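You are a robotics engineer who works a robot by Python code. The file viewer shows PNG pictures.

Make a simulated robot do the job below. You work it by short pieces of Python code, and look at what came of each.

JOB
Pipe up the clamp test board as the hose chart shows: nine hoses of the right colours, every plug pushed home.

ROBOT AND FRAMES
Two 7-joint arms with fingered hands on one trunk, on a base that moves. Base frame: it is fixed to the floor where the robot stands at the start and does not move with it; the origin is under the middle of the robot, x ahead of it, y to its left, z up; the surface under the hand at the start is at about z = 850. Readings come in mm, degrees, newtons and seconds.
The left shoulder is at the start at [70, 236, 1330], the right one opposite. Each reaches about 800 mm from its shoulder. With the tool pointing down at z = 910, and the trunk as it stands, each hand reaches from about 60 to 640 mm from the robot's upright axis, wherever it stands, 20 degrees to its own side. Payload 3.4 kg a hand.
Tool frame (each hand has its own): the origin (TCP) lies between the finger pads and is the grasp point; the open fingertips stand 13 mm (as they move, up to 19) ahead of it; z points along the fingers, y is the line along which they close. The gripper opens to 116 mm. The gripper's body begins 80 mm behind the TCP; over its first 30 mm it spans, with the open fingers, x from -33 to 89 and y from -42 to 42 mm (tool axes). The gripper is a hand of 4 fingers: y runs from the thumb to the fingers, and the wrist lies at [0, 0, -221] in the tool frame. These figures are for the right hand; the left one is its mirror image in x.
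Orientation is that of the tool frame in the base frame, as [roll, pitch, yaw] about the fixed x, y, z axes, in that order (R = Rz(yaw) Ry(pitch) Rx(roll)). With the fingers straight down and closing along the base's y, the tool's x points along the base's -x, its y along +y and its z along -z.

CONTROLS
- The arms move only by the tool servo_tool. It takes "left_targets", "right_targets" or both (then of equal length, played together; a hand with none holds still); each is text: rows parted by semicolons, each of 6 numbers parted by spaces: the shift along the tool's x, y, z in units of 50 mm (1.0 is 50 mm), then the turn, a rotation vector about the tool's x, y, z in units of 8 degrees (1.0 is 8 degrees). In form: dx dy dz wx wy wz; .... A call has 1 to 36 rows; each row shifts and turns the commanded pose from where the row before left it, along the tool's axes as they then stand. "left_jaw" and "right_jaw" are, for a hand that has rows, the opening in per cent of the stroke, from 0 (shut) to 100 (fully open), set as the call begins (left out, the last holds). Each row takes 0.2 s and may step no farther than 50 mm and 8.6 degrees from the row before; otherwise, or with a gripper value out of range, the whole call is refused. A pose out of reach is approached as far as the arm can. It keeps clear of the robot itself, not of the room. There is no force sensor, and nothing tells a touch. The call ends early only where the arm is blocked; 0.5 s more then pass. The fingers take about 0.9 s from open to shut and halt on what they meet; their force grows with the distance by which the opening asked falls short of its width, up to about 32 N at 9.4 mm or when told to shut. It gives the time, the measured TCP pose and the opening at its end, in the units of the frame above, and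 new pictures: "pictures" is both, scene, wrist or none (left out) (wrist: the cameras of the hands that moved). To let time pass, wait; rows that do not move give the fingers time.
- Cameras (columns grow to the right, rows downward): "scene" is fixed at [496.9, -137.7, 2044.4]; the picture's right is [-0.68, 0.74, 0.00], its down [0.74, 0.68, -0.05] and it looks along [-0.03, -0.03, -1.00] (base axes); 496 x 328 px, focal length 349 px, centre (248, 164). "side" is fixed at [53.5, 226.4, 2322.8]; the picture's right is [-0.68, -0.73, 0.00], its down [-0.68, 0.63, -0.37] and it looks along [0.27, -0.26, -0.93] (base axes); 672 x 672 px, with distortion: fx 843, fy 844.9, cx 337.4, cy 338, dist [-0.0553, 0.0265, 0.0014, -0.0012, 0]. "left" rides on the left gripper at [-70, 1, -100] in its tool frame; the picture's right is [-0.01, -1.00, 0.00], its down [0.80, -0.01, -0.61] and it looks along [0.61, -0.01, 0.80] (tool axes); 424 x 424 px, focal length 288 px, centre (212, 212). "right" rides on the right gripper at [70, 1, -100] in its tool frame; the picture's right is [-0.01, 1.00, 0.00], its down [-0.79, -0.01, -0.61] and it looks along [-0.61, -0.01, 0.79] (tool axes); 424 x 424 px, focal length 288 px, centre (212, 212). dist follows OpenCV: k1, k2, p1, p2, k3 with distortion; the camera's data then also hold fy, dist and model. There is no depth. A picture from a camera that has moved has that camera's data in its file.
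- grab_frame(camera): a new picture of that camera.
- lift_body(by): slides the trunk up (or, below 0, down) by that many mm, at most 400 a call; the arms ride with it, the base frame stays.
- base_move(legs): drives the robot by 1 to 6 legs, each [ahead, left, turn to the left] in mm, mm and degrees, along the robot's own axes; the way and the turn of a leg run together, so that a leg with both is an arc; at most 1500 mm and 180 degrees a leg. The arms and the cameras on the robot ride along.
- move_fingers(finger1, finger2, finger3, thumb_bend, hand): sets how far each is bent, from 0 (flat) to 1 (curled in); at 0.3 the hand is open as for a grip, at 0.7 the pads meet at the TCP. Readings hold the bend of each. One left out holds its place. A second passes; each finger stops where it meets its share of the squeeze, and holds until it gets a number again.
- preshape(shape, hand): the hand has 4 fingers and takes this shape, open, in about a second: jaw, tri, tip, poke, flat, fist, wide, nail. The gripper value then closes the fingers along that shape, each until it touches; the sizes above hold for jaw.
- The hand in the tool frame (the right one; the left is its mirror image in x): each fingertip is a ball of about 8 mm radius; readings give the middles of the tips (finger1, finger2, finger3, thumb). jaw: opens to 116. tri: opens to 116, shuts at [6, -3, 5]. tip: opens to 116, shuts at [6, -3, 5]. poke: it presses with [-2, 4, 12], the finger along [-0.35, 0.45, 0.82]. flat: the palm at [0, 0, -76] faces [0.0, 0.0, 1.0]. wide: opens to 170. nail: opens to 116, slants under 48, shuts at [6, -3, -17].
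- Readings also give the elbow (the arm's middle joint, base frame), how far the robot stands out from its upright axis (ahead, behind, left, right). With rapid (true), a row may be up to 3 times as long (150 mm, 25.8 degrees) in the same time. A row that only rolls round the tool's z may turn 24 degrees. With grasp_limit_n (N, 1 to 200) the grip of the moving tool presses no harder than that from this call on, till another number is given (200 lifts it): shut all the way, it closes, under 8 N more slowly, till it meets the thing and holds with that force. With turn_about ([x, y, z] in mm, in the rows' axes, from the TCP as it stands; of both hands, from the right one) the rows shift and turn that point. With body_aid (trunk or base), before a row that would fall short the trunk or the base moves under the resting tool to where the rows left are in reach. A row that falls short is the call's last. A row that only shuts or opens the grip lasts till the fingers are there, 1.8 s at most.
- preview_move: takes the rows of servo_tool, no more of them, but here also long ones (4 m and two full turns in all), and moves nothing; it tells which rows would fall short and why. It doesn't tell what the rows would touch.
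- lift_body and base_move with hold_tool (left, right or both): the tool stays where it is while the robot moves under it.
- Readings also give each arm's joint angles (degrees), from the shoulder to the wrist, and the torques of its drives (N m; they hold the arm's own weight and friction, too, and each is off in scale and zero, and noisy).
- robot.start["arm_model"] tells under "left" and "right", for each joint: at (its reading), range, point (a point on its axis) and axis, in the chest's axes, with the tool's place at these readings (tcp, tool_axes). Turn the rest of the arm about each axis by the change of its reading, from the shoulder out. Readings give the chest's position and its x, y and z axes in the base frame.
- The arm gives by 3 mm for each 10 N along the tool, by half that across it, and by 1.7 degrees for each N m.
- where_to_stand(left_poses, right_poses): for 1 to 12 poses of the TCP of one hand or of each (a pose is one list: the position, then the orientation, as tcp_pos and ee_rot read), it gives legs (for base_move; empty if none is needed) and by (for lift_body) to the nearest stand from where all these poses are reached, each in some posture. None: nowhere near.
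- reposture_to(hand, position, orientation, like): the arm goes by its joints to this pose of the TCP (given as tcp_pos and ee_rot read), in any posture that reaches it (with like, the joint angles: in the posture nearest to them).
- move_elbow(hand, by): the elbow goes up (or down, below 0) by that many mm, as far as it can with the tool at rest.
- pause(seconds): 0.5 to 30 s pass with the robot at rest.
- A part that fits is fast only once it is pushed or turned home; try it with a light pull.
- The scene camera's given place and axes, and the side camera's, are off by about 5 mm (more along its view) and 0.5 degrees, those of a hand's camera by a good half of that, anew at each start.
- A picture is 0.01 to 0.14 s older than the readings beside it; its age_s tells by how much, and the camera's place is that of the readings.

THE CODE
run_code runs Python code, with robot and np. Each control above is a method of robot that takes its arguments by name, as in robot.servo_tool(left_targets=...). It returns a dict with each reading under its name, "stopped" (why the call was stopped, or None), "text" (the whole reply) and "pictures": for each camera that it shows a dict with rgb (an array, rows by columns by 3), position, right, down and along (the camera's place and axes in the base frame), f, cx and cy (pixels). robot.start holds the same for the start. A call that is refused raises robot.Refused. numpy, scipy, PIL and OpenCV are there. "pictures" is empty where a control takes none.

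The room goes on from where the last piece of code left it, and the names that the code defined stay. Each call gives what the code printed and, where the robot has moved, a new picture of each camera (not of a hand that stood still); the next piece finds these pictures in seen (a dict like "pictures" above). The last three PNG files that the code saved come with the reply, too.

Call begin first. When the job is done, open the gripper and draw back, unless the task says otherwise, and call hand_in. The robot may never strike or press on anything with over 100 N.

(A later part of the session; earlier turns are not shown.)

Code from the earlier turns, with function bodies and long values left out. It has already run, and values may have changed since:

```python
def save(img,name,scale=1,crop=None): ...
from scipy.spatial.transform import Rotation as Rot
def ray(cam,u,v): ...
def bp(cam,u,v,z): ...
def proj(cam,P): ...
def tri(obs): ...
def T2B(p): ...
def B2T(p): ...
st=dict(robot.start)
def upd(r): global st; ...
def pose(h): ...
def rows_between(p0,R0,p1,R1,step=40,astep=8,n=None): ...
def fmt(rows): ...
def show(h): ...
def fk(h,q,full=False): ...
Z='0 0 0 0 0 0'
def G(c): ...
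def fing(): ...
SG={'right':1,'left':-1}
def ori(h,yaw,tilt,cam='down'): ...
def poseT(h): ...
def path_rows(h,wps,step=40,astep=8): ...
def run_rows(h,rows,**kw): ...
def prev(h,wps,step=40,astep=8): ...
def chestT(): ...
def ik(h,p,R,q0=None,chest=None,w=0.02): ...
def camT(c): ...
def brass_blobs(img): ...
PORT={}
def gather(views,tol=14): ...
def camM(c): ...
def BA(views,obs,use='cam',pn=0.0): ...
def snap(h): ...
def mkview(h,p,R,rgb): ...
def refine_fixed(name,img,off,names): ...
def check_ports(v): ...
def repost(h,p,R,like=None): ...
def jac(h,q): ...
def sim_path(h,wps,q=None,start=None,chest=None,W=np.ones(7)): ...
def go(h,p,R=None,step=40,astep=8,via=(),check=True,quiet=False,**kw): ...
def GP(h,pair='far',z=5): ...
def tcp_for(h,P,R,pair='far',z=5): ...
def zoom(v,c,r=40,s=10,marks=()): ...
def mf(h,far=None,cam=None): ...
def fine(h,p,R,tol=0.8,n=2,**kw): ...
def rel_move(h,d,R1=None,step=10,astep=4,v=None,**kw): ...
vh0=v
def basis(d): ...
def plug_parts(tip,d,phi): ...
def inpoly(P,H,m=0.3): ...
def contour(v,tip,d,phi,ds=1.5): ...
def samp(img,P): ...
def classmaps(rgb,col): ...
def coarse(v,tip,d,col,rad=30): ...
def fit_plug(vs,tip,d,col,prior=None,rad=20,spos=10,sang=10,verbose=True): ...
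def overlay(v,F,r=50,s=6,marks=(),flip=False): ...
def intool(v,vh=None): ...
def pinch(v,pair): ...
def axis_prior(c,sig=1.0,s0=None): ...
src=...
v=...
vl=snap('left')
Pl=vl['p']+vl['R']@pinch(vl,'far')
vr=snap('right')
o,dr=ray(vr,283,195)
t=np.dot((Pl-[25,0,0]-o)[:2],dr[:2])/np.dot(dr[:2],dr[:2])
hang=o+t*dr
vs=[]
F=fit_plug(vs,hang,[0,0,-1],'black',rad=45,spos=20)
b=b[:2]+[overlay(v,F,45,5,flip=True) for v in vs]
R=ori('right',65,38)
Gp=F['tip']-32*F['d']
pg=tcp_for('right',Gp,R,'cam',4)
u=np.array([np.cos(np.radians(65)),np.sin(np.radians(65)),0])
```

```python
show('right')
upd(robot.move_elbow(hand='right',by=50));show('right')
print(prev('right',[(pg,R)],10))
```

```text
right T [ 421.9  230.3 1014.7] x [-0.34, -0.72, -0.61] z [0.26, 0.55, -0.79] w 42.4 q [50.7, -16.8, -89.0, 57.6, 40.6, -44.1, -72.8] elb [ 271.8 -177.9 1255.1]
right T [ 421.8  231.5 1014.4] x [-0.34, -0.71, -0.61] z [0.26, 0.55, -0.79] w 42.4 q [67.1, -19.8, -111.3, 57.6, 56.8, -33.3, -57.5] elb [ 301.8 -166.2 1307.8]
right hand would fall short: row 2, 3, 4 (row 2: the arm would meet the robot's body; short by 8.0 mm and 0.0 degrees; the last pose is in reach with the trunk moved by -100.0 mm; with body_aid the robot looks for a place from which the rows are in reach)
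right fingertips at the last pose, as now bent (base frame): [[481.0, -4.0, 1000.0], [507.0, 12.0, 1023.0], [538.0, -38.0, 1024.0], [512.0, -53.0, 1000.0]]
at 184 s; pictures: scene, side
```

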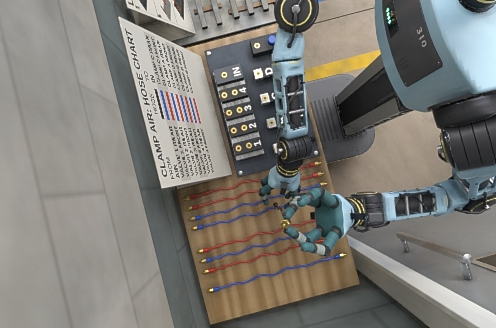

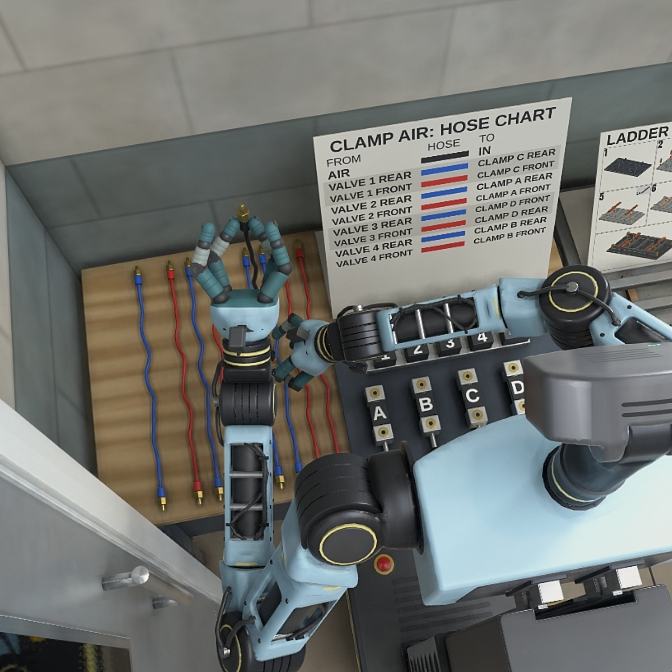

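```python
def uy(yaw): return np.array([np.cos(np.radians(yaw)),np.sin(np.radians(yaw)),0])
go('right',pg-170*u+[0,0,30],R)
upd(robot.move_elbow(hand='right',by=-60));show('right')
HANG=([455,150,1445],ori('left',-20,130,'up'))
print(sim_path('left',[HANG])[-1])
go('left',*HANG,step=12,astep=3);show('left')
upd(robot.pause(seconds=3))
def locate_hang(col,yaws=((95,90),(50,70))):
    vl=snap('left');Pl=vl['p']+vl['R']@pinch(vl,'far');z=vl['R'][:,2].copy();z[2]=0;z/=np.linalg.norm(z)
    hang=Pl-14*z+[0,0,-452];vs=[]
    for yaw,dist in yaws:
        R=ori('right',yaw,38);go('right',tcp_for('right',hang+[0,0,40]-dist*uy(yaw),R,'cam'),R);vs.append(snap('right'))
    F=fit_plug(vs,hang,[0,0,-1],col,rad=40,spos=20);print('hang',F['tip'],F['tip']-hang,np.round(F['d'],3).tolist(),F['sc'])
    return F,vs
F,vs=locate_hang('black');show('right')
save(np.hstack([overlay(v,F,45,5,flip=True) for v in vs]),'a.png')
```

```text
right T [ 364.3  104.6 1046. ] x [-0.33, -0.72, -0.61] z [0.26, 0.56, -0.79] w 42.4 q [60.2, 13.0, -99.9, 104.1, 33.8, -51.0, -50.1] elb [ 309.6 -318.5 1277.2]
(array([-15.9,  22. ,  -0.6, 141.6,  30.4,   8.3,  83.8]), array([  37.6,  294.4, 1165. ]), np.float64(4.875545836565809e-07))
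left T [ 454.7  149.  1444.4] x [0.6, -0.22, -0.77] z [0.72, -0.26, 0.64] w 59.3 q [-17.0, 22.3, -0.2, 142.3, 31.0, 8.6, 83.3] elb [  35.   293.  1164.5]
hang [456.4 144.7 979.6] [ 0.7 -3.1 -0.6] [0.0, -0.018, -1.0] [1.06, 1.02]
right T [ 418.8  104.  1038.5] x [-0.5, -0.6, -0.62] z [0.4, 0.47, -0.78] w 42.4 q [62.1, 8.7, -100.9, 96.2, 28.7, -53.6, -34.2] elb [ 317.2 -299.7 1282.8]
at 195 s; pictures: scene, right, left, side, a.png
```

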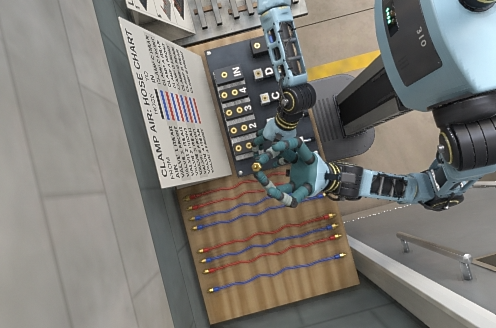

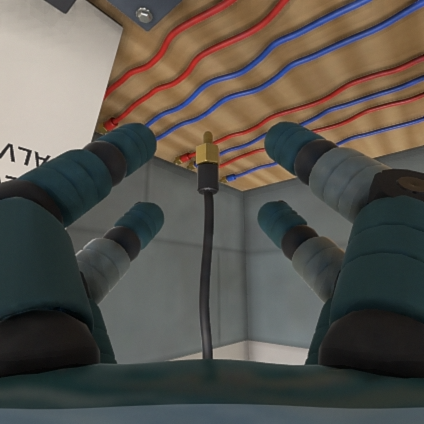

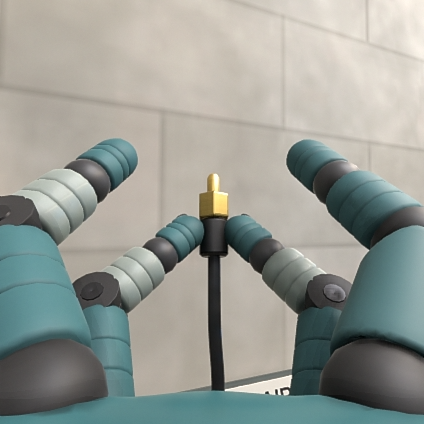

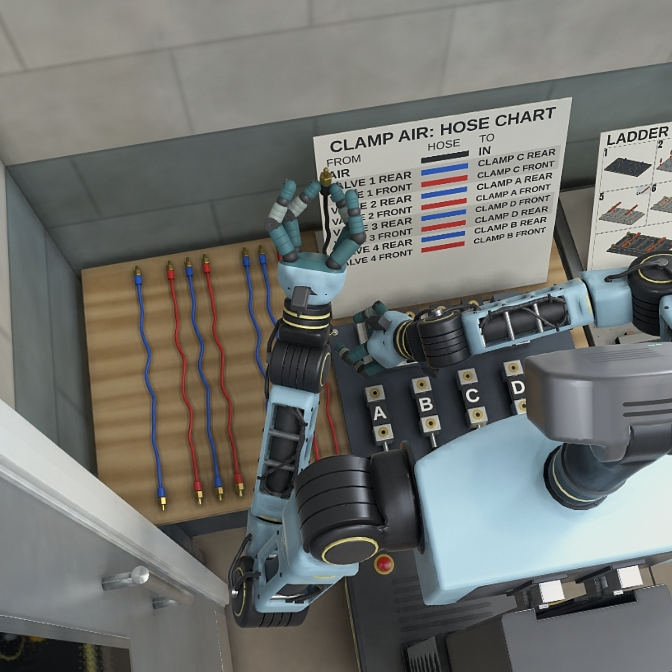

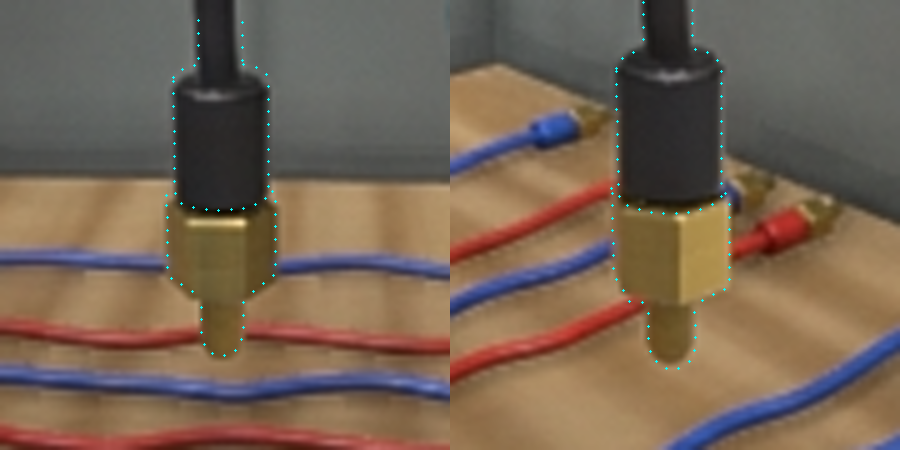

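```python
def grasp_hang(F,col,yaw=50,tilt=38,s=32):
    R=ori('right',yaw,tilt);Gp=F['tip']-s*F['d'];pg=tcp_for('right',Gp,R,'cam',4)
    go('right',pg-35*uy(yaw),R,step=20)
    v=snap('right');rel_move('right',pg-v['p'],R,v=v)
    for i in range(3):
        v=snap('right')
        F2=fit_plug([v],F['tip'],F['d'],col,rad=10,spos=0.7,sang=2)
        e=v['R'].T@(F2['tip']-s*F2['d']-v['p'])-GP('right','cam',4);print('  offset in tool',e)
        if np.linalg.norm(e)<1.3: break
        rel_move('right',v['R']@e*0.8)
    return v,F2
v,F2=grasp_hang(F,'black');a=overlay(v,F2,70,5,flip=True)
mf('right',cam=0.85)
upd(robot.pause(seconds=0.5))
v=snap('right');c=pinch(v,'cam');print(c)
FR=fit_plug([intool(v)],v['R'].T@(F2['tip']-v['p']),v['R'].T@F2['d'],'black',rad=6,spos=1.5,sang=3);print(FR,v['R'].T@(F2['tip']-v['p']),np.round(v['R']@FR['d'],3).tolist())
save(np.hstack([a,overlay(intool(v),FR,70,5,flip=True)]),'a.png')
```

```text
offset in tool [-0.8 -0.5  0.3]
  fingers [0.63, 0.55, 0.55, 0.89] [[19.5, 18.3, 4.1], [-18.6, 28.7, 5.2], [-19.2, -29.6, 4.6], [19.2, 11.5, -9.1]]
[18.8 14.6 -1.9]
{'tip': array([36.6, -0.3, 29.2]), 'd': array([0.6, 0.1, 0.8]), 'phi': np.float64(0.48976405687612184), 'sc': [0.71]} [37.5 -0.7 29.8] [-0.05, 0.042, -0.998]
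at 199 s; pictures: scene, right, side, a.png
```

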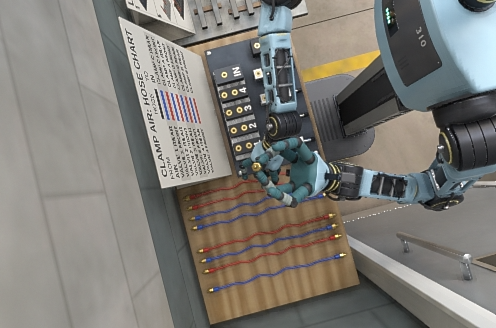

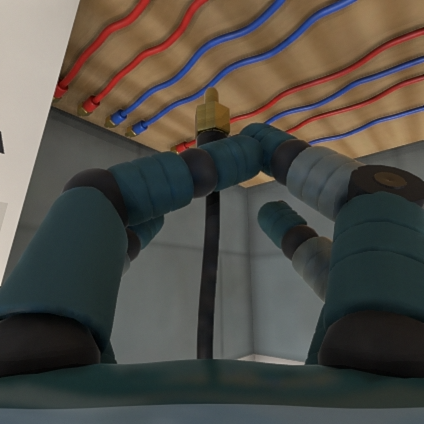

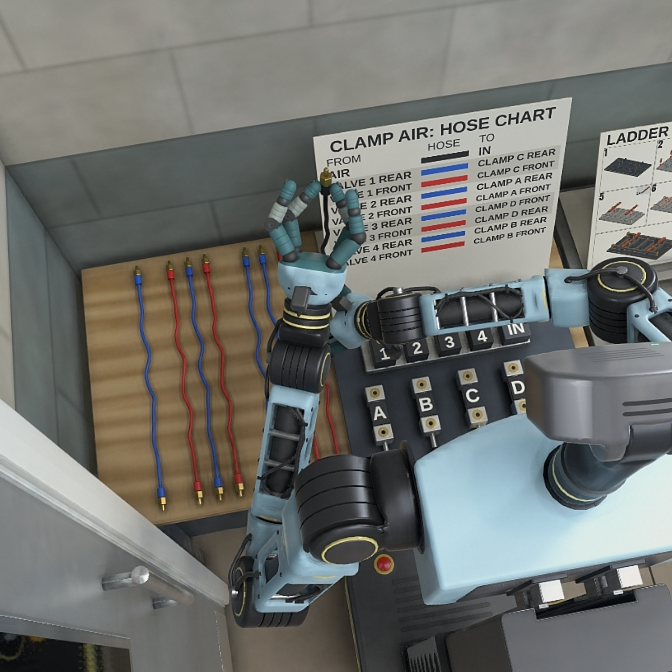

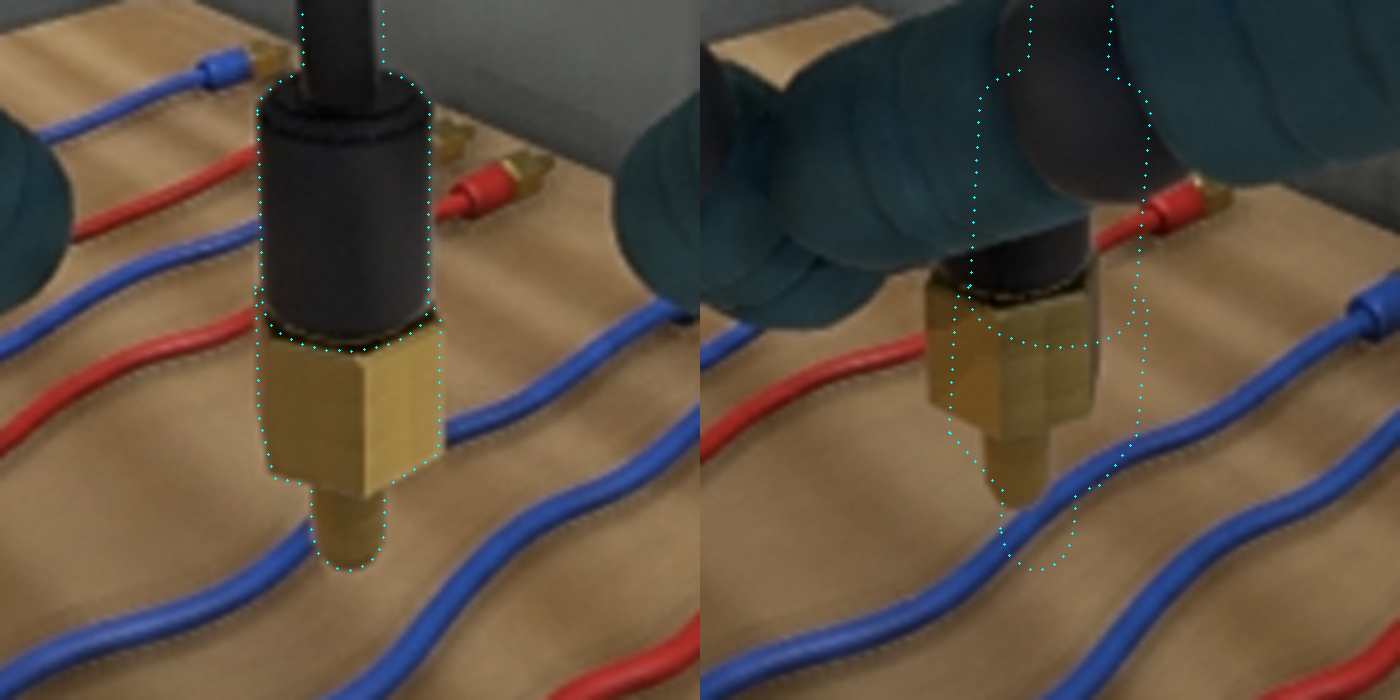

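```python
mf('right',cam=0.58)
upd(robot.pause(seconds=3))
v=snap('right')
F2=fit_plug([v],F['tip'],F['d'],'black',rad=10,spos=0.7,sang=2)
print('offset',v['R'].T@(F2['tip']-32*F2['d']-v['p'])-GP('right','cam',4))
ims=[overlay(v,F2,60,4,flip=True)]
for b in(0.63,0.66,0.69):
    mf('right',cam=b);v=snap('right');ims.append(overlay(v,F2,60,4,flip=True))
save(np.hstack(ims),'a.png')
```

```text
fingers [0.57, 0.55, 0.55, 0.57] [[19.0, 26.5, 5.1], [-18.6, 28.7, 5.2], [-19.2, -29.6, 4.6], [17.6, -25.9, 4.8]]
offset [-0.9 -0.7  1.4]
  fingers [0.63, 0.55, 0.55, 0.62] [[18.9, 17.7, 4.9], [-18.6, 28.7, 5.2], [-19.2, -29.6, 4.6], [18.4, -19.2, 4.3]]
  fingers [0.66, 0.55, 0.55, 0.66] [[18.7, 14.4, 5.3], [-18.6, 28.7, 5.2], [-19.2, -29.6, 4.6], [17.7, -13.8, 4.1]]
  fingers [0.69, 0.55, 0.55, 0.68] [[18.7, 9.9, 4.7], [-18.6, 28.7, 5.2], [-19.2, -29.6, 4.6], [17.9, -10.6, 4.4]]
at 207 s; pictures: scene, right, side, a.png
```

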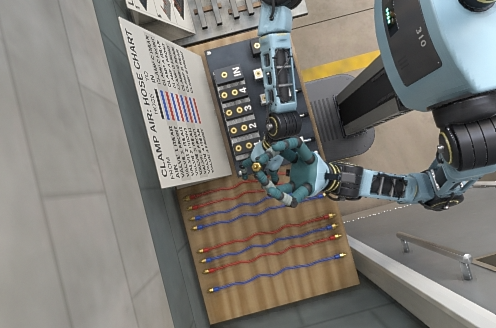

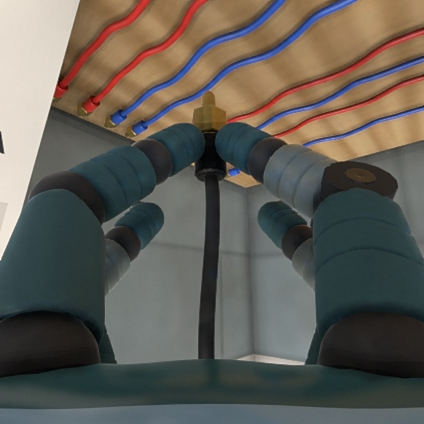

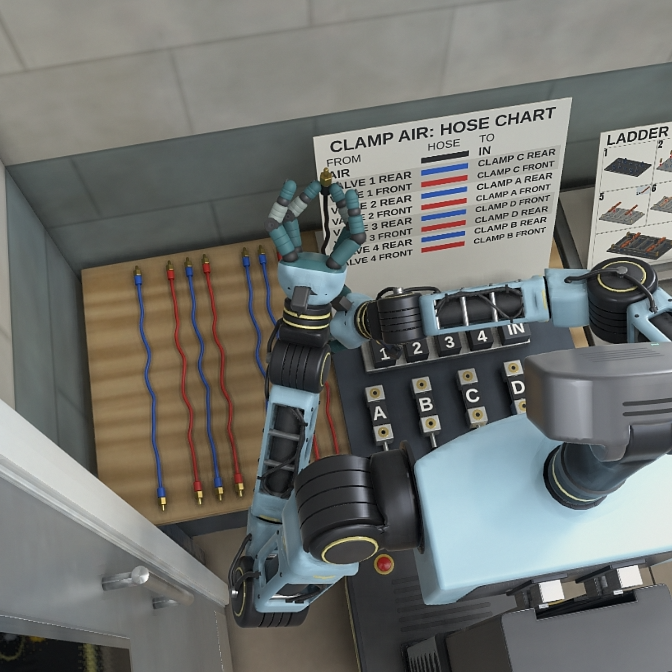

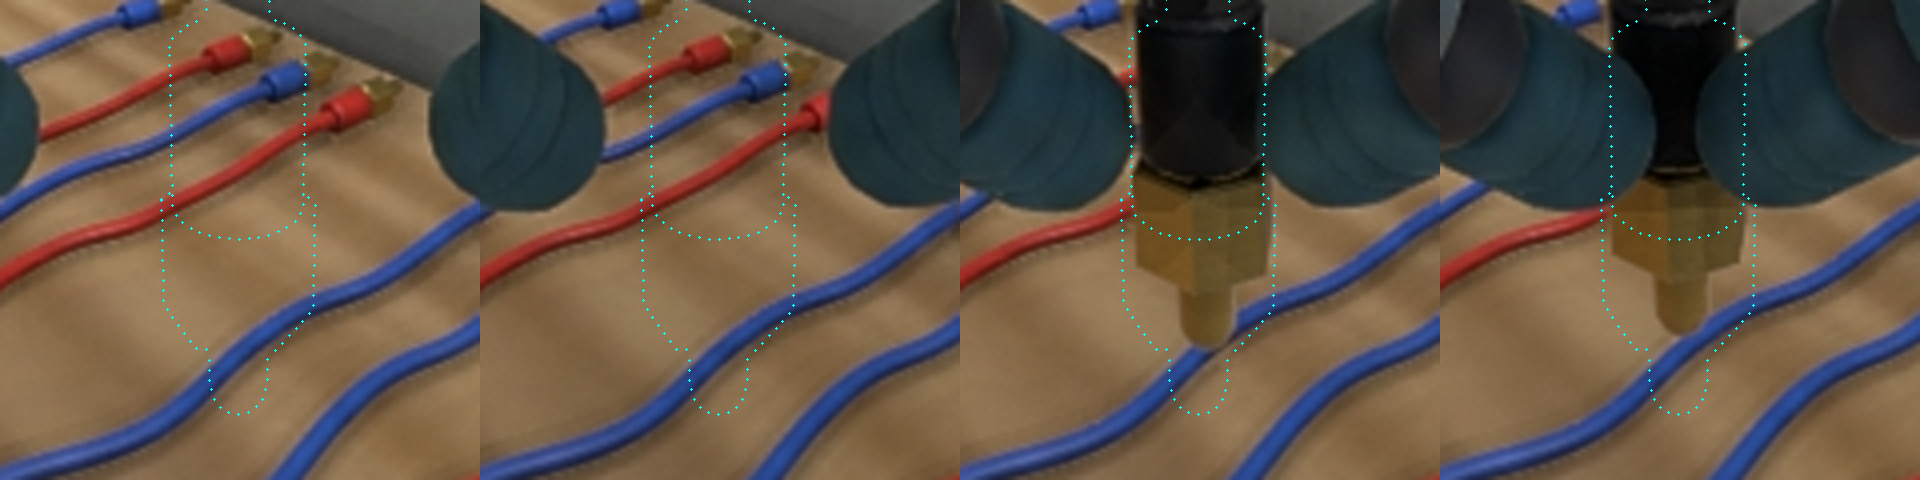

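```python
R=ori('right',50,38)
rel_move('right',-30*uy(50),step=8)
mf('right',cam=0.56)
ims=[]
for i in range(6):
    v=snap('right');ims.append(zoom(v,(212,150),70,3)[::-1,::-1]);upd(robot.pause(seconds=0.8))
save(np.vstack([np.hstack(ims[:3]),np.hstack(ims[3:])]),'a.png')
```

```text
fingers [0.56, 0.55, 0.55, 0.56] [[19.0, 28.3, 5.5], [-18.6, 28.7, 5.2], [-19.2, -29.6, 4.6], [18.0, -28.7, 4.7]]
at 214 s; pictures: scene, right, side, a.png
```

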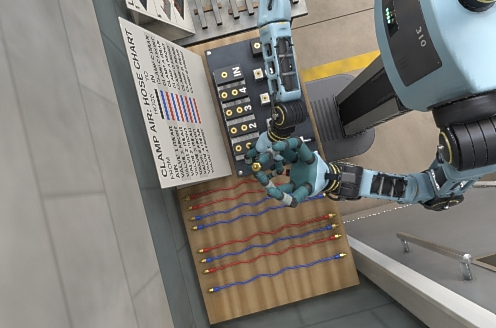

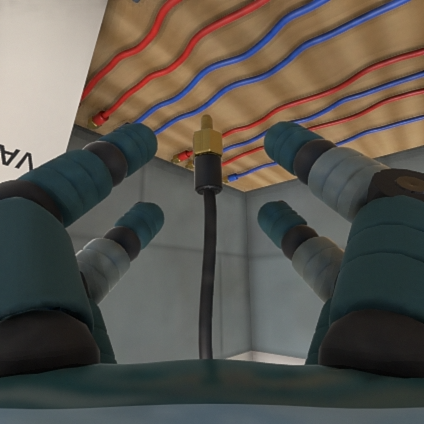

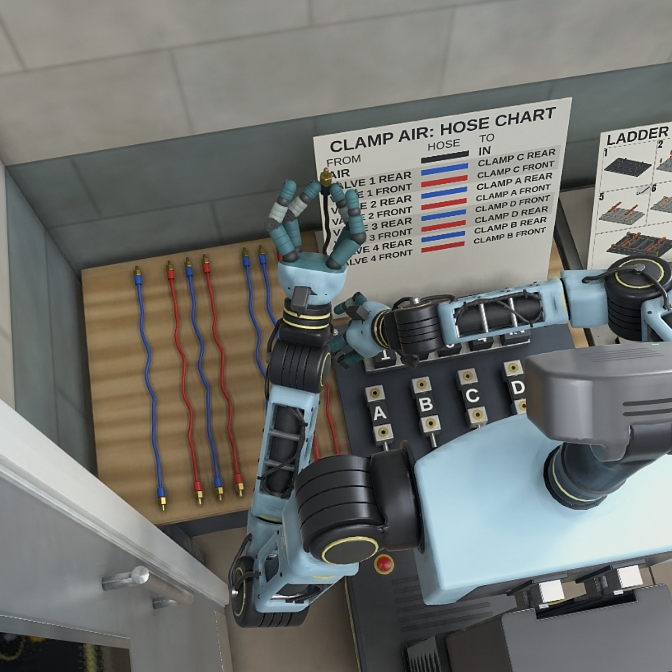

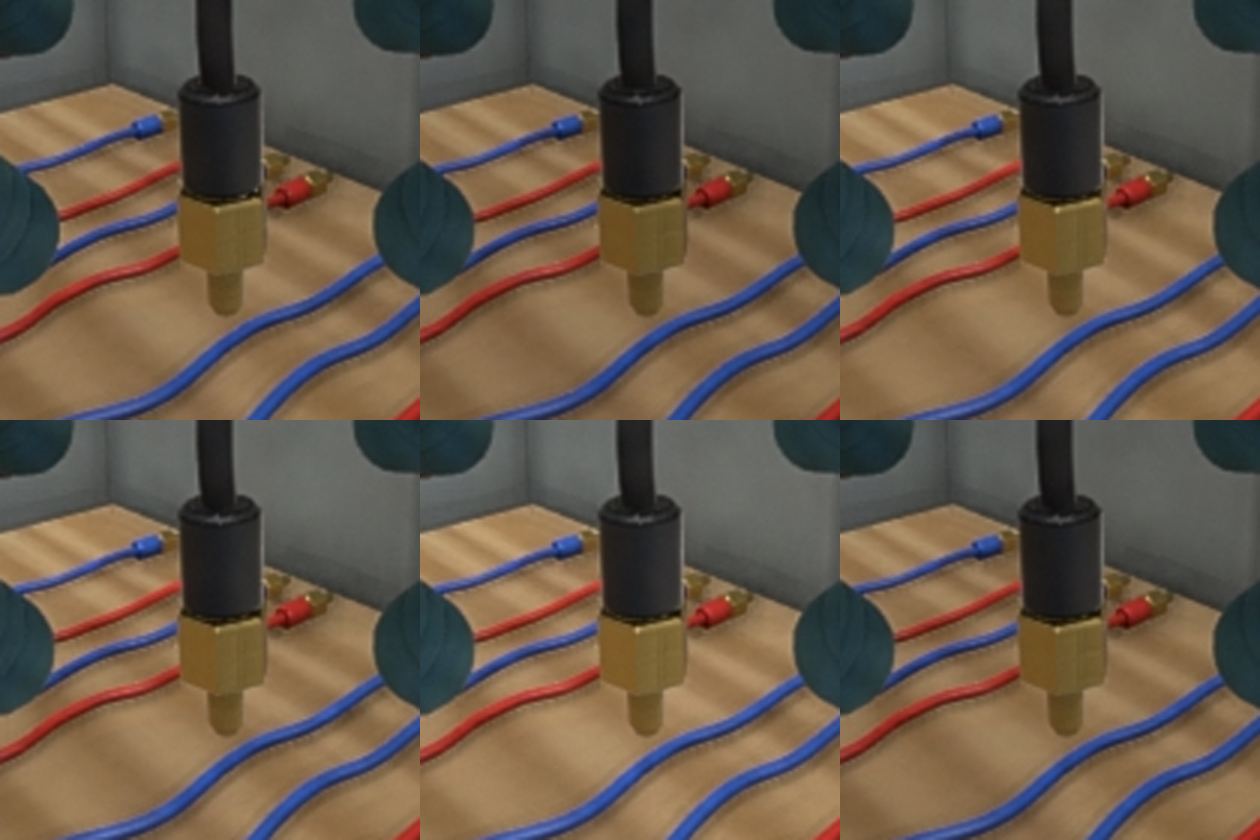

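```python
F,vs=locate_hang('black',((95,80),(50,60)))
v,F2=grasp_hang(F,'black');ims=[overlay(v,F2,60,4,flip=True)]
for b in(0.64,0.67,0.70,0.72):
    mf('right',cam=b);v=snap('right');ims.append(overlay(v,F2,60,4,flip=True))
save(np.hstack(ims[:1]+ims[2:]),'a.png')
```

```text
hang [457.8 142.1 980.2] [ 2.  -5.3  0.5] [0.028, -0.012, -1.0] [1.04, 1.04]
  offset in tool [-0.5 -0.8  0.9]
  offset in tool [-0.7 -0.8  0.4]
  fingers [0.64, 0.55, 0.55, 0.64] [[19.0, 17.1, 4.4], [-18.6, 28.7, 5.2], [-19.2, -29.6, 4.6], [18.1, -16.3, 4.8]]
  fingers [0.67, 0.55, 0.55, 0.67] [[19.0, 13.5, 4.8], [-18.6, 28.7, 5.2], [-19.2, -29.6, 4.6], [18.4, -13.4, 4.7]]
  fingers [0.6, 0.55, 0.55, 0.7] [[18.7, 19.8, 8.3], [-18.6, 28.7, 5.2], [-19.2, -29.6, 4.6], [20.7, -2.8, 3.6]]
  fingers [0.64, 0.55, 0.55, 0.69] [[19.4, 15.2, 8.2], [-18.6, 28.7, 5.2], [-19.2, -29.6, 4.6], [17.9, -9.2, 4.1]]
at 224 s; pictures: scene, right, side, a.png
```

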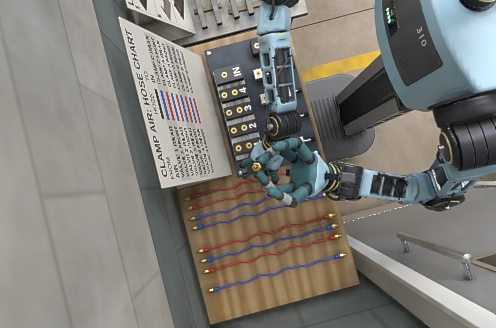

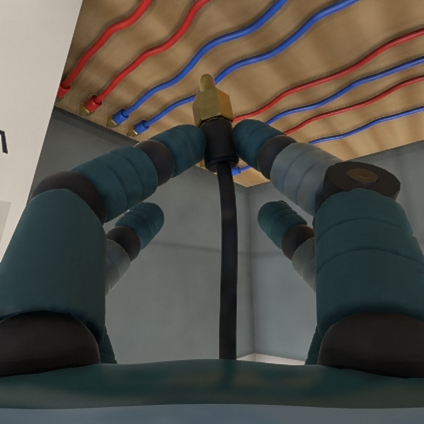

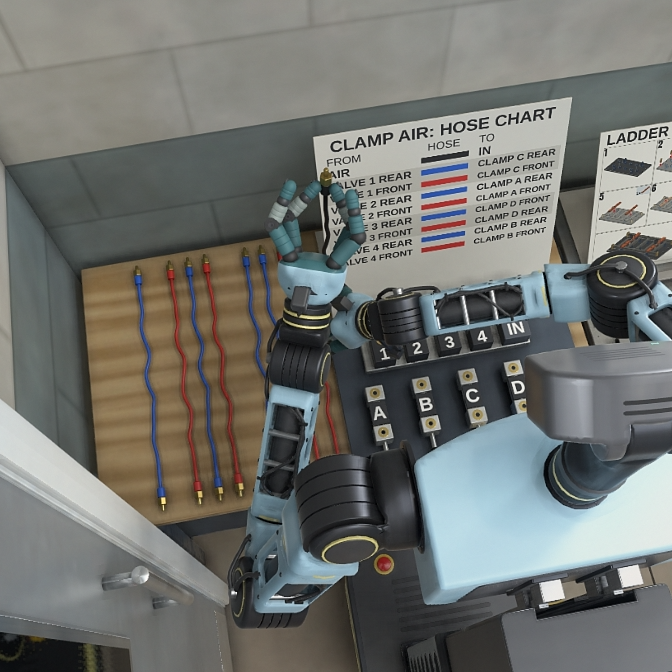

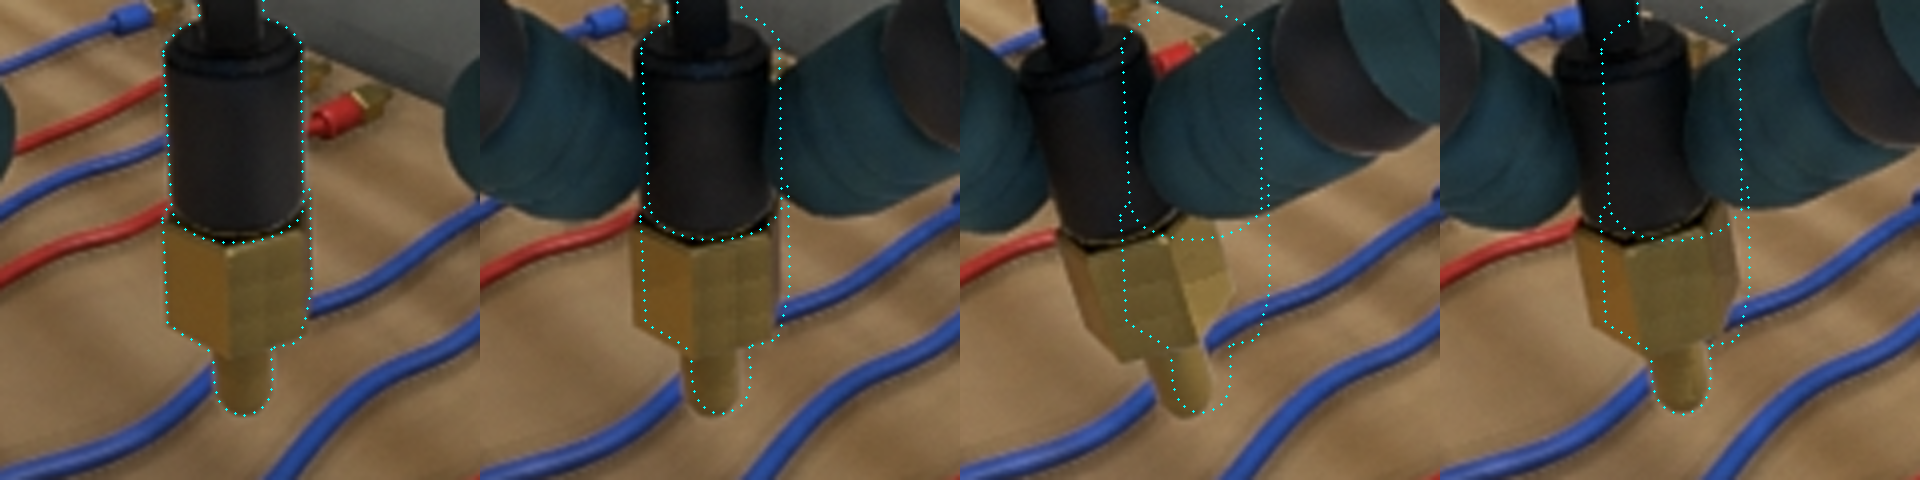

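```python
def jaw(h,val,**kw):
    upd(robot.servo_tool(**{h+'_targets':Z,h+'_jaw':val},**kw));print('  jaw',val,st[h+'_width'],st[h+'_bend'],st[h+'_fingertips'])
jaw('right',25)
upd(robot.pause(seconds=2))
v=snap('right')
F2=fit_plug([v],F['tip'],F['d'],'black',rad=10,spos=0.7,sang=2)
print('offset',v['R'].T@(F2['tip']-32*F2['d']-v['p'])-GP('right','cam',4),F2['sc'])
ims=[overlay(v,F2,60,4,flip=True)]
for b in(12,7,2):
    jaw('right',b);v=snap('right');ims.append(overlay(v,F2,60,4,flip=True))
save(np.hstack(ims),'a.png')
```

```text
jaw 25 30.1 [0.6, 0.59, 0.59, 0.6] [[18.7, 23.6, 5.1], [-18.5, 22.9, 4.7], [-18.6, -22.9, 5.6], [18.2, -21.8, 3.6]]
offset [-0.9 -0.5  0.2] [0.92]
  jaw 12 13.2 [0.67, 0.71, 0.71, 0.65] [[19.2, 11.8, 3.9], [-19.2, 7.4, 2.1], [-18.7, -6.9, 2.1], [18.1, -12.5, 3.9]]
  jaw 7 10.7 [0.68, 0.71, 0.71, 0.66] [[18.7, 10.7, 4.6], [-19.1, 6.6, 2.1], [-19.1, -5.6, 2.1], [18.1, -12.5, 3.9]]
  jaw 2 9.5 [0.68, 0.72, 0.72, 0.66] [[18.7, 10.7, 4.6], [-19.1, 6.6, 2.1], [-19.1, -5.6, 2.1], [17.7, -12.1, 3.8]]
at 231 s; pictures: scene, side, a.png
```

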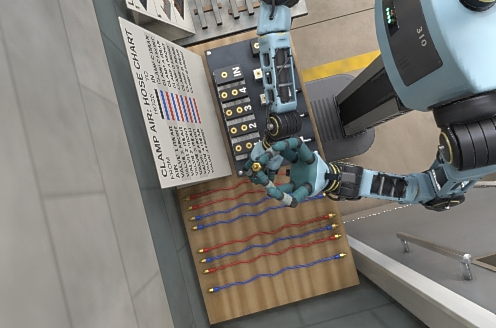

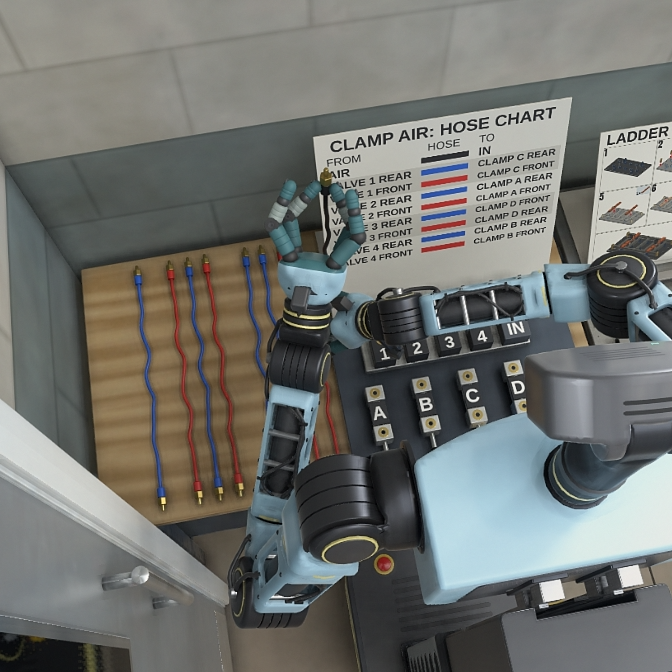

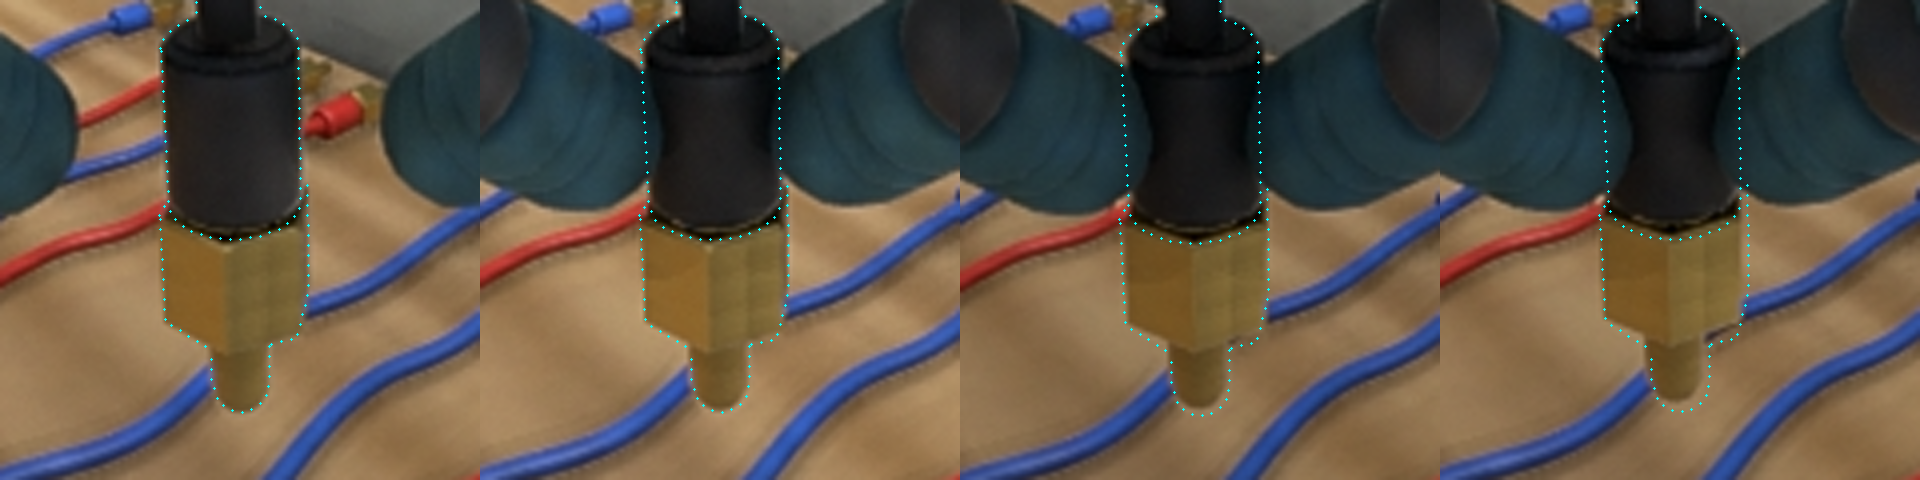

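```python
ims=[]
t0=v['R'].T@(F2['tip']-v['p']);d0=v['R'].T@F2['d']
for i in range(4):
    v=snap('right')
    FR=fit_plug([intool(v)],t0,d0,'black',rad=6,spos=5,sang=6);c=pinch(v,'cam');w=c-FR['tip'];s_=-w@FR['d']
    print(FR['tip'],np.degrees(np.arctan2(FR['d'][0],FR['d'][2])).round(1),'s',s_.round(1),'off',w+s_*FR['d'],st['right_width'])
    ims.append(overlay(intool(v),FR,60,4,flip=True));upd(robot.pause(seconds=3))
save(np.hstack(ims),'a.png')
```

```text
[35.7 -0.8 31.5] 36.1 s 32.4 off [ 1.5 -0.4 -1.1] 9.5
[35.6 -1.  31.8] 36.1 s 32.5 off [ 1.7 -0.4 -1.3] 9.4
[35.6 -1.  31.8] 36.2 s 32.6 off [ 1.8 -0.4 -1.3] 9.4
[35.7 -1.  31.8] 36.2 s 32.6 off [ 1.7 -0.4 -1.3] 9.4
at 243 s; pictures: scene, side, a.png
```

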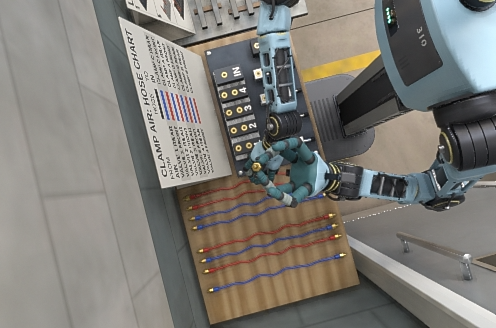

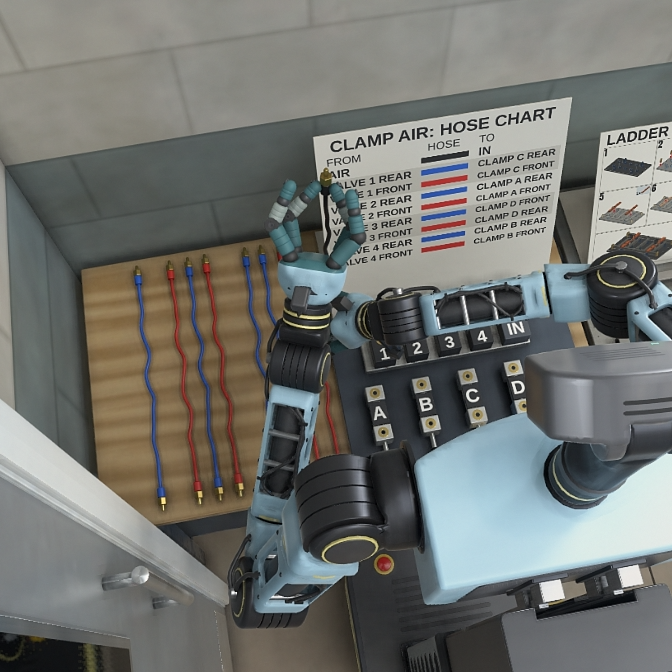

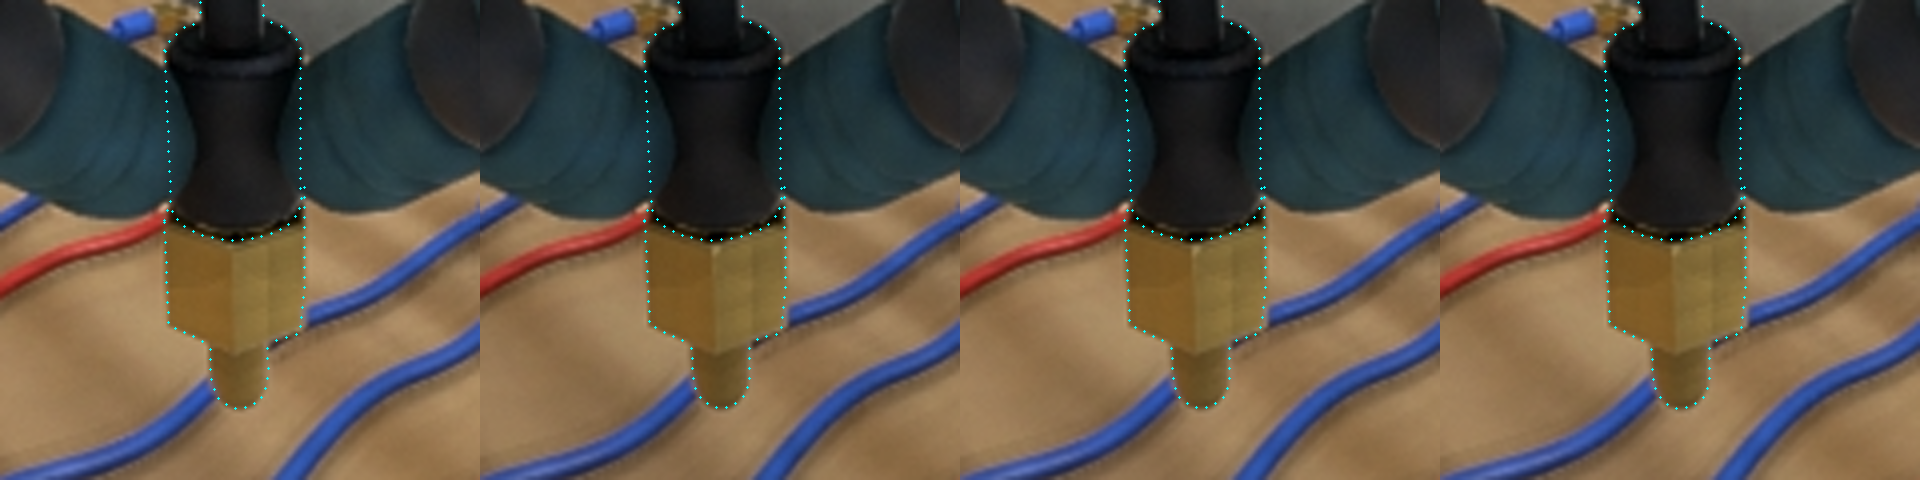

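```python
def go2(L,Rr,step=25,astep=5,check=True):
    "L, Rr: equal lists of waypoints"
    pl,Rl=poseT('left');pr,Rq=poseT('right');rl=[];rr=[]
    for (p1,R1),(p2,R2) in zip(L,Rr):
        p1=np.array(p1,float);p2=np.array(p2,float);R1=Rl if R1 is None else R1;R2=Rq if R2 is None else R2
        n=max(len(rows_between(pl,Rl,p1,R1,step,astep)),len(rows_between(pr,Rq,p2,R2,step,astep)))
        rl+=rows_between(pl,Rl,p1,R1,n=n);rr+=rows_between(pr,Rq,p2,R2,n=n);pl,Rl,pr,Rq=p1,R1,p2,R2
    assert len(rl)<=36,len(rl)
    if check:
        o=sim_path('left',L);w=max([e[1] for q,e,_ in o if e[0]<290]+[0])
        if w>350: raise RuntimeError('elbow near door %.0f'%w)
        t=robot.preview_move(left_targets=fmt(rl),right_targets=fmt(rr))['text']
        if 'would fall short' in t: raise RuntimeError(t[:500])
    r=upd(robot.servo_tool(left_targets=fmt(rl),right_targets=fmt(rr)))
    if r.get('stopped'): raise RuntimeError(r['stopped'])
def plug_ori(h,F,yaw):
    "hand axes that put the held plug (tool frame fit F) straight down, wrist opposite to yaw"
    d=F['d'];th=np.degrees(np.arctan2(d[0]*SG[h],d[2]));R=ori(h,yaw,th)
    w=R@d;ax=np.cross(w,[0,0,-1.]);return Rot.from_rotvec(ax).as_matrix()@R
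def hover_pose(h,F,port,yaw,dz):
    R=plug_ori(h,F,yaw);return PORT[port]+[0,0,dz]-R@F['tip'],R
pR,RR=hover_pose('right',FR,'IN',30,25)
pl,Rl=poseT('left');pr,Rq=poseT('right');print(pl-pr,pR)
LH=(pR+[0,45,385],ori('left',-45,125,'up'))
print(sim_path('left',[LH])[-1],sim_path('right',[(pR,RR)])[-1])
go2([(pl+[0,0,-25],None),(LH[0]+[0,0,40],LH[1]),LH],[(pr,None),(pR+[0,0,40],RR),(pR,RR)])
show('left');show('right')
v=snap('right');print(check_ports(v))
F3=fit_plug([intool(v)],FR['tip'],FR['d'],'black',rad=6,spos=3,sang=4);print(F3)
save(overlay(intool(v),F3,110,4,[proj(v,PORT['IN'])],flip=True),'a.png')
```

```text
[ -8.1  -4.7 418. ] [ 491.7 -189.5  982.5]
(array([ 13.1,   5.5, -43.5, 106.1,  23.4,  13.7,  79. ]), array([ 161.7,  195.9, 1155.3]), np.float64(7.207336247028545e-07)) (array([  63. ,   50.6, -106. ,  104.4,   26.3,  -33.5,  -31.3]), array([ 243.8, -477.1, 1323.2]), np.float64(1.82095351165266e-06))
left T [ 490.8 -143.7 1369. ] x [0.41, -0.41, -0.82] z [0.58, -0.58, 0.58] w 59.3 q [12.3, 5.9, -43.2, 107.6, 22.8, 13.3, 79.4] elb [ 161.4  199.  1152.2]
right T [ 494.4 -189.4  983.4] x [-0.7, -0.39, -0.59] z [0.5, 0.31, -0.81] w 9.7 q [63.4, 50.8, -106.2, 105.2, 25.7, -34.1, -30.8] elb [ 244.2 -480.4 1321.9]
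[('IN', [0.2, -0.1]), ('V4F', [0.1, 0.3]), ('V4R', [0.4, 0.3]), ('V3R', [0.4, 0.6])]
{'tip': array([34.8, -1.9, 32.5]), 'd': array([ 0.6, -0. ,  0.8]), 'phi': np.float64(0.10643401861473899), 'sc': [0.81]}
at 248 s; pictures: scene, right, left, side, a.png
```

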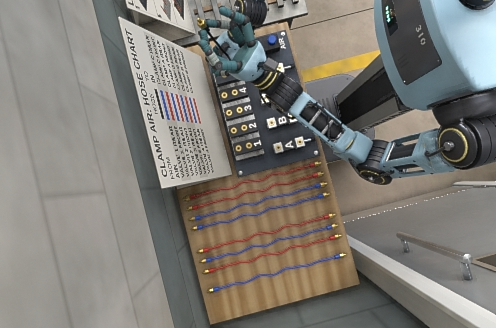

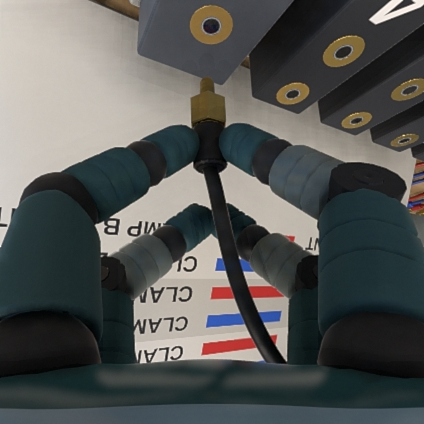

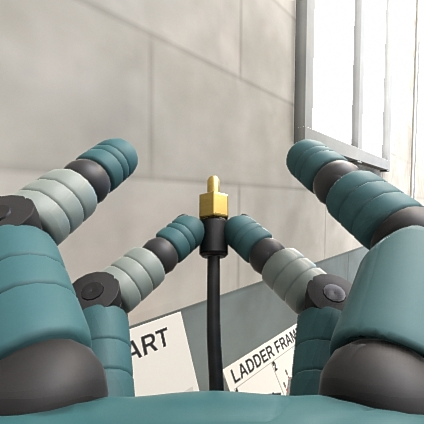

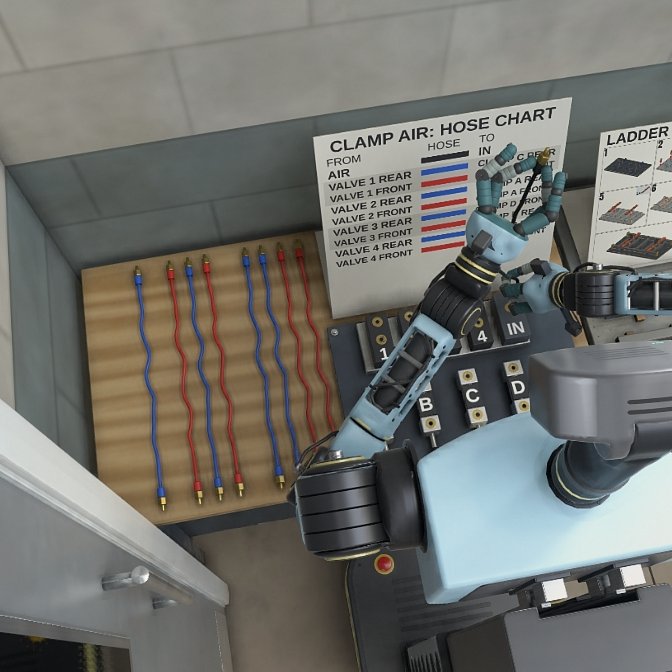

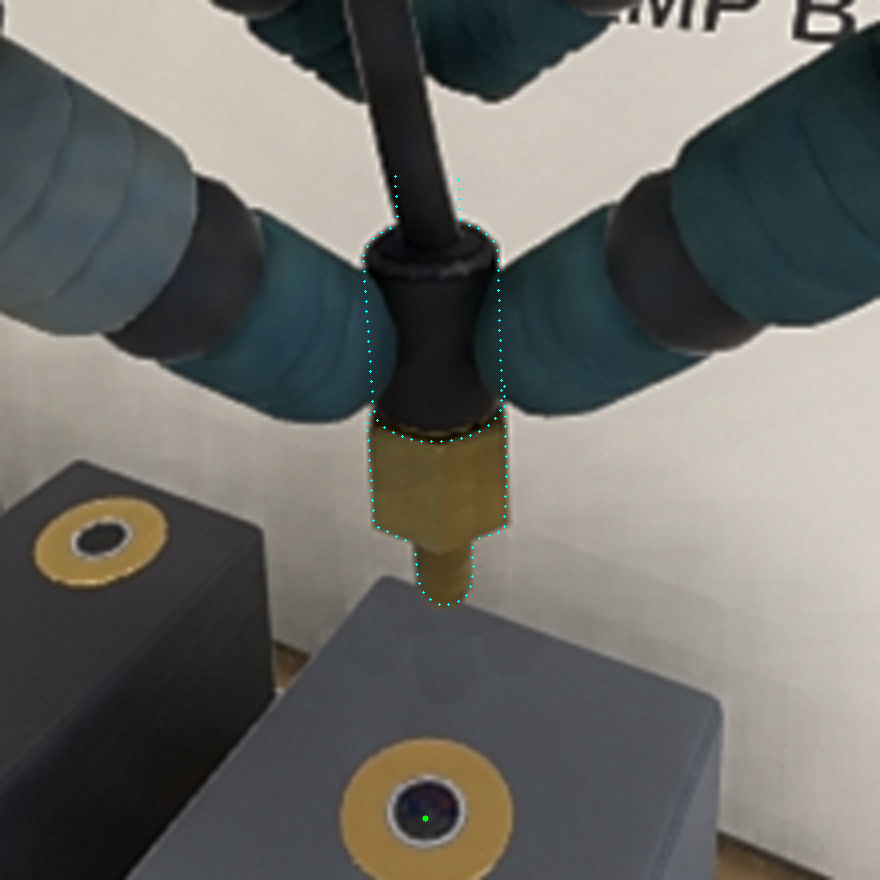

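```python
def snapc(h):
    "view whose place is corrected by the ports seen"
    v=snap(h);cp=[(n,o) for n,o in check_ports(v) if np.linalg.norm(o)<3]
    if cp:
        off=np.r_[np.median([o for n,o in cp],0),0]*(len(cp)/(len(cp)+0.5));v['p']=v['p']-off;v['position']=v['position']-off
    v['cp']=cp
    return v
def held(h,Fp,col,v=None,**kw):
    v=snapc(h) if v is None else v
    k=dict(rad=6,spos=3,sang=4);k.update(kw)
    F=fit_plug([intool(v)],Fp['tip'],Fp['d'],col,**k)
    F['wt']=v['p']+v['R']@F['tip'];F['wd']=v['R']@F['d'];return v,F
def rep(h,F,port): 
    print('  tip-port',F['wt']-PORT[port],'lean',np.degrees(F['wd'][:2]),'tool',F['tip'],'th %.1f'%np.degrees(np.arctan2(F['d'][0]*SG[h],F['d'][2])),'w',st[h+'_width'])
def align(h,v,F,port,dz,step=8):
    ax=np.cross(F['wd'],[0,0,-1.]);R=Rot.from_rotvec(ax).as_matrix()@v['R']
    p=PORT[port]+[0,0,dz]-R@F['tip'];rel_move(h,p-v['p'],R,step=step,astep=2,v=v)
v,F3=held('right',F3,'black');rep('right',F3,'IN');ims=[]
for dz in(8,3):
    align('right',v,F3,'IN',dz);v,F3=held('right',F3,'black');rep('right',F3,'IN');print(v['cp'])
    ims.append(overlay(intool(v),F3,80,5,[proj(v,PORT['IN'])],flip=True))
save(np.hstack(ims),'a.png')
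```

```text
tip-port [ 4.2 -1.  26.2] lean [ 1.6 -0.4] tool [34.8 -1.9 32.6] th 35.1 w 9.7
  tip-port [0.7 0.7 7. ] lean [-0.8 -0.3] tool [35.1 -1.9 32.4] th 36.1 w 9.7
[('V4F', [-0.9, -1.6]), ('V4R', [-0.9, -1.4])]
  tip-port [-2.5 -1.1  3.7] lean [-0.8  0. ] tool [35.4 -1.8 32.1] th 36.6 w 9.7
[('V4F', [-1.1, -0.1]), ('V4R', [-1.1, 0.2])]
at 249 s; pictures: scene, right, side, a.png
```

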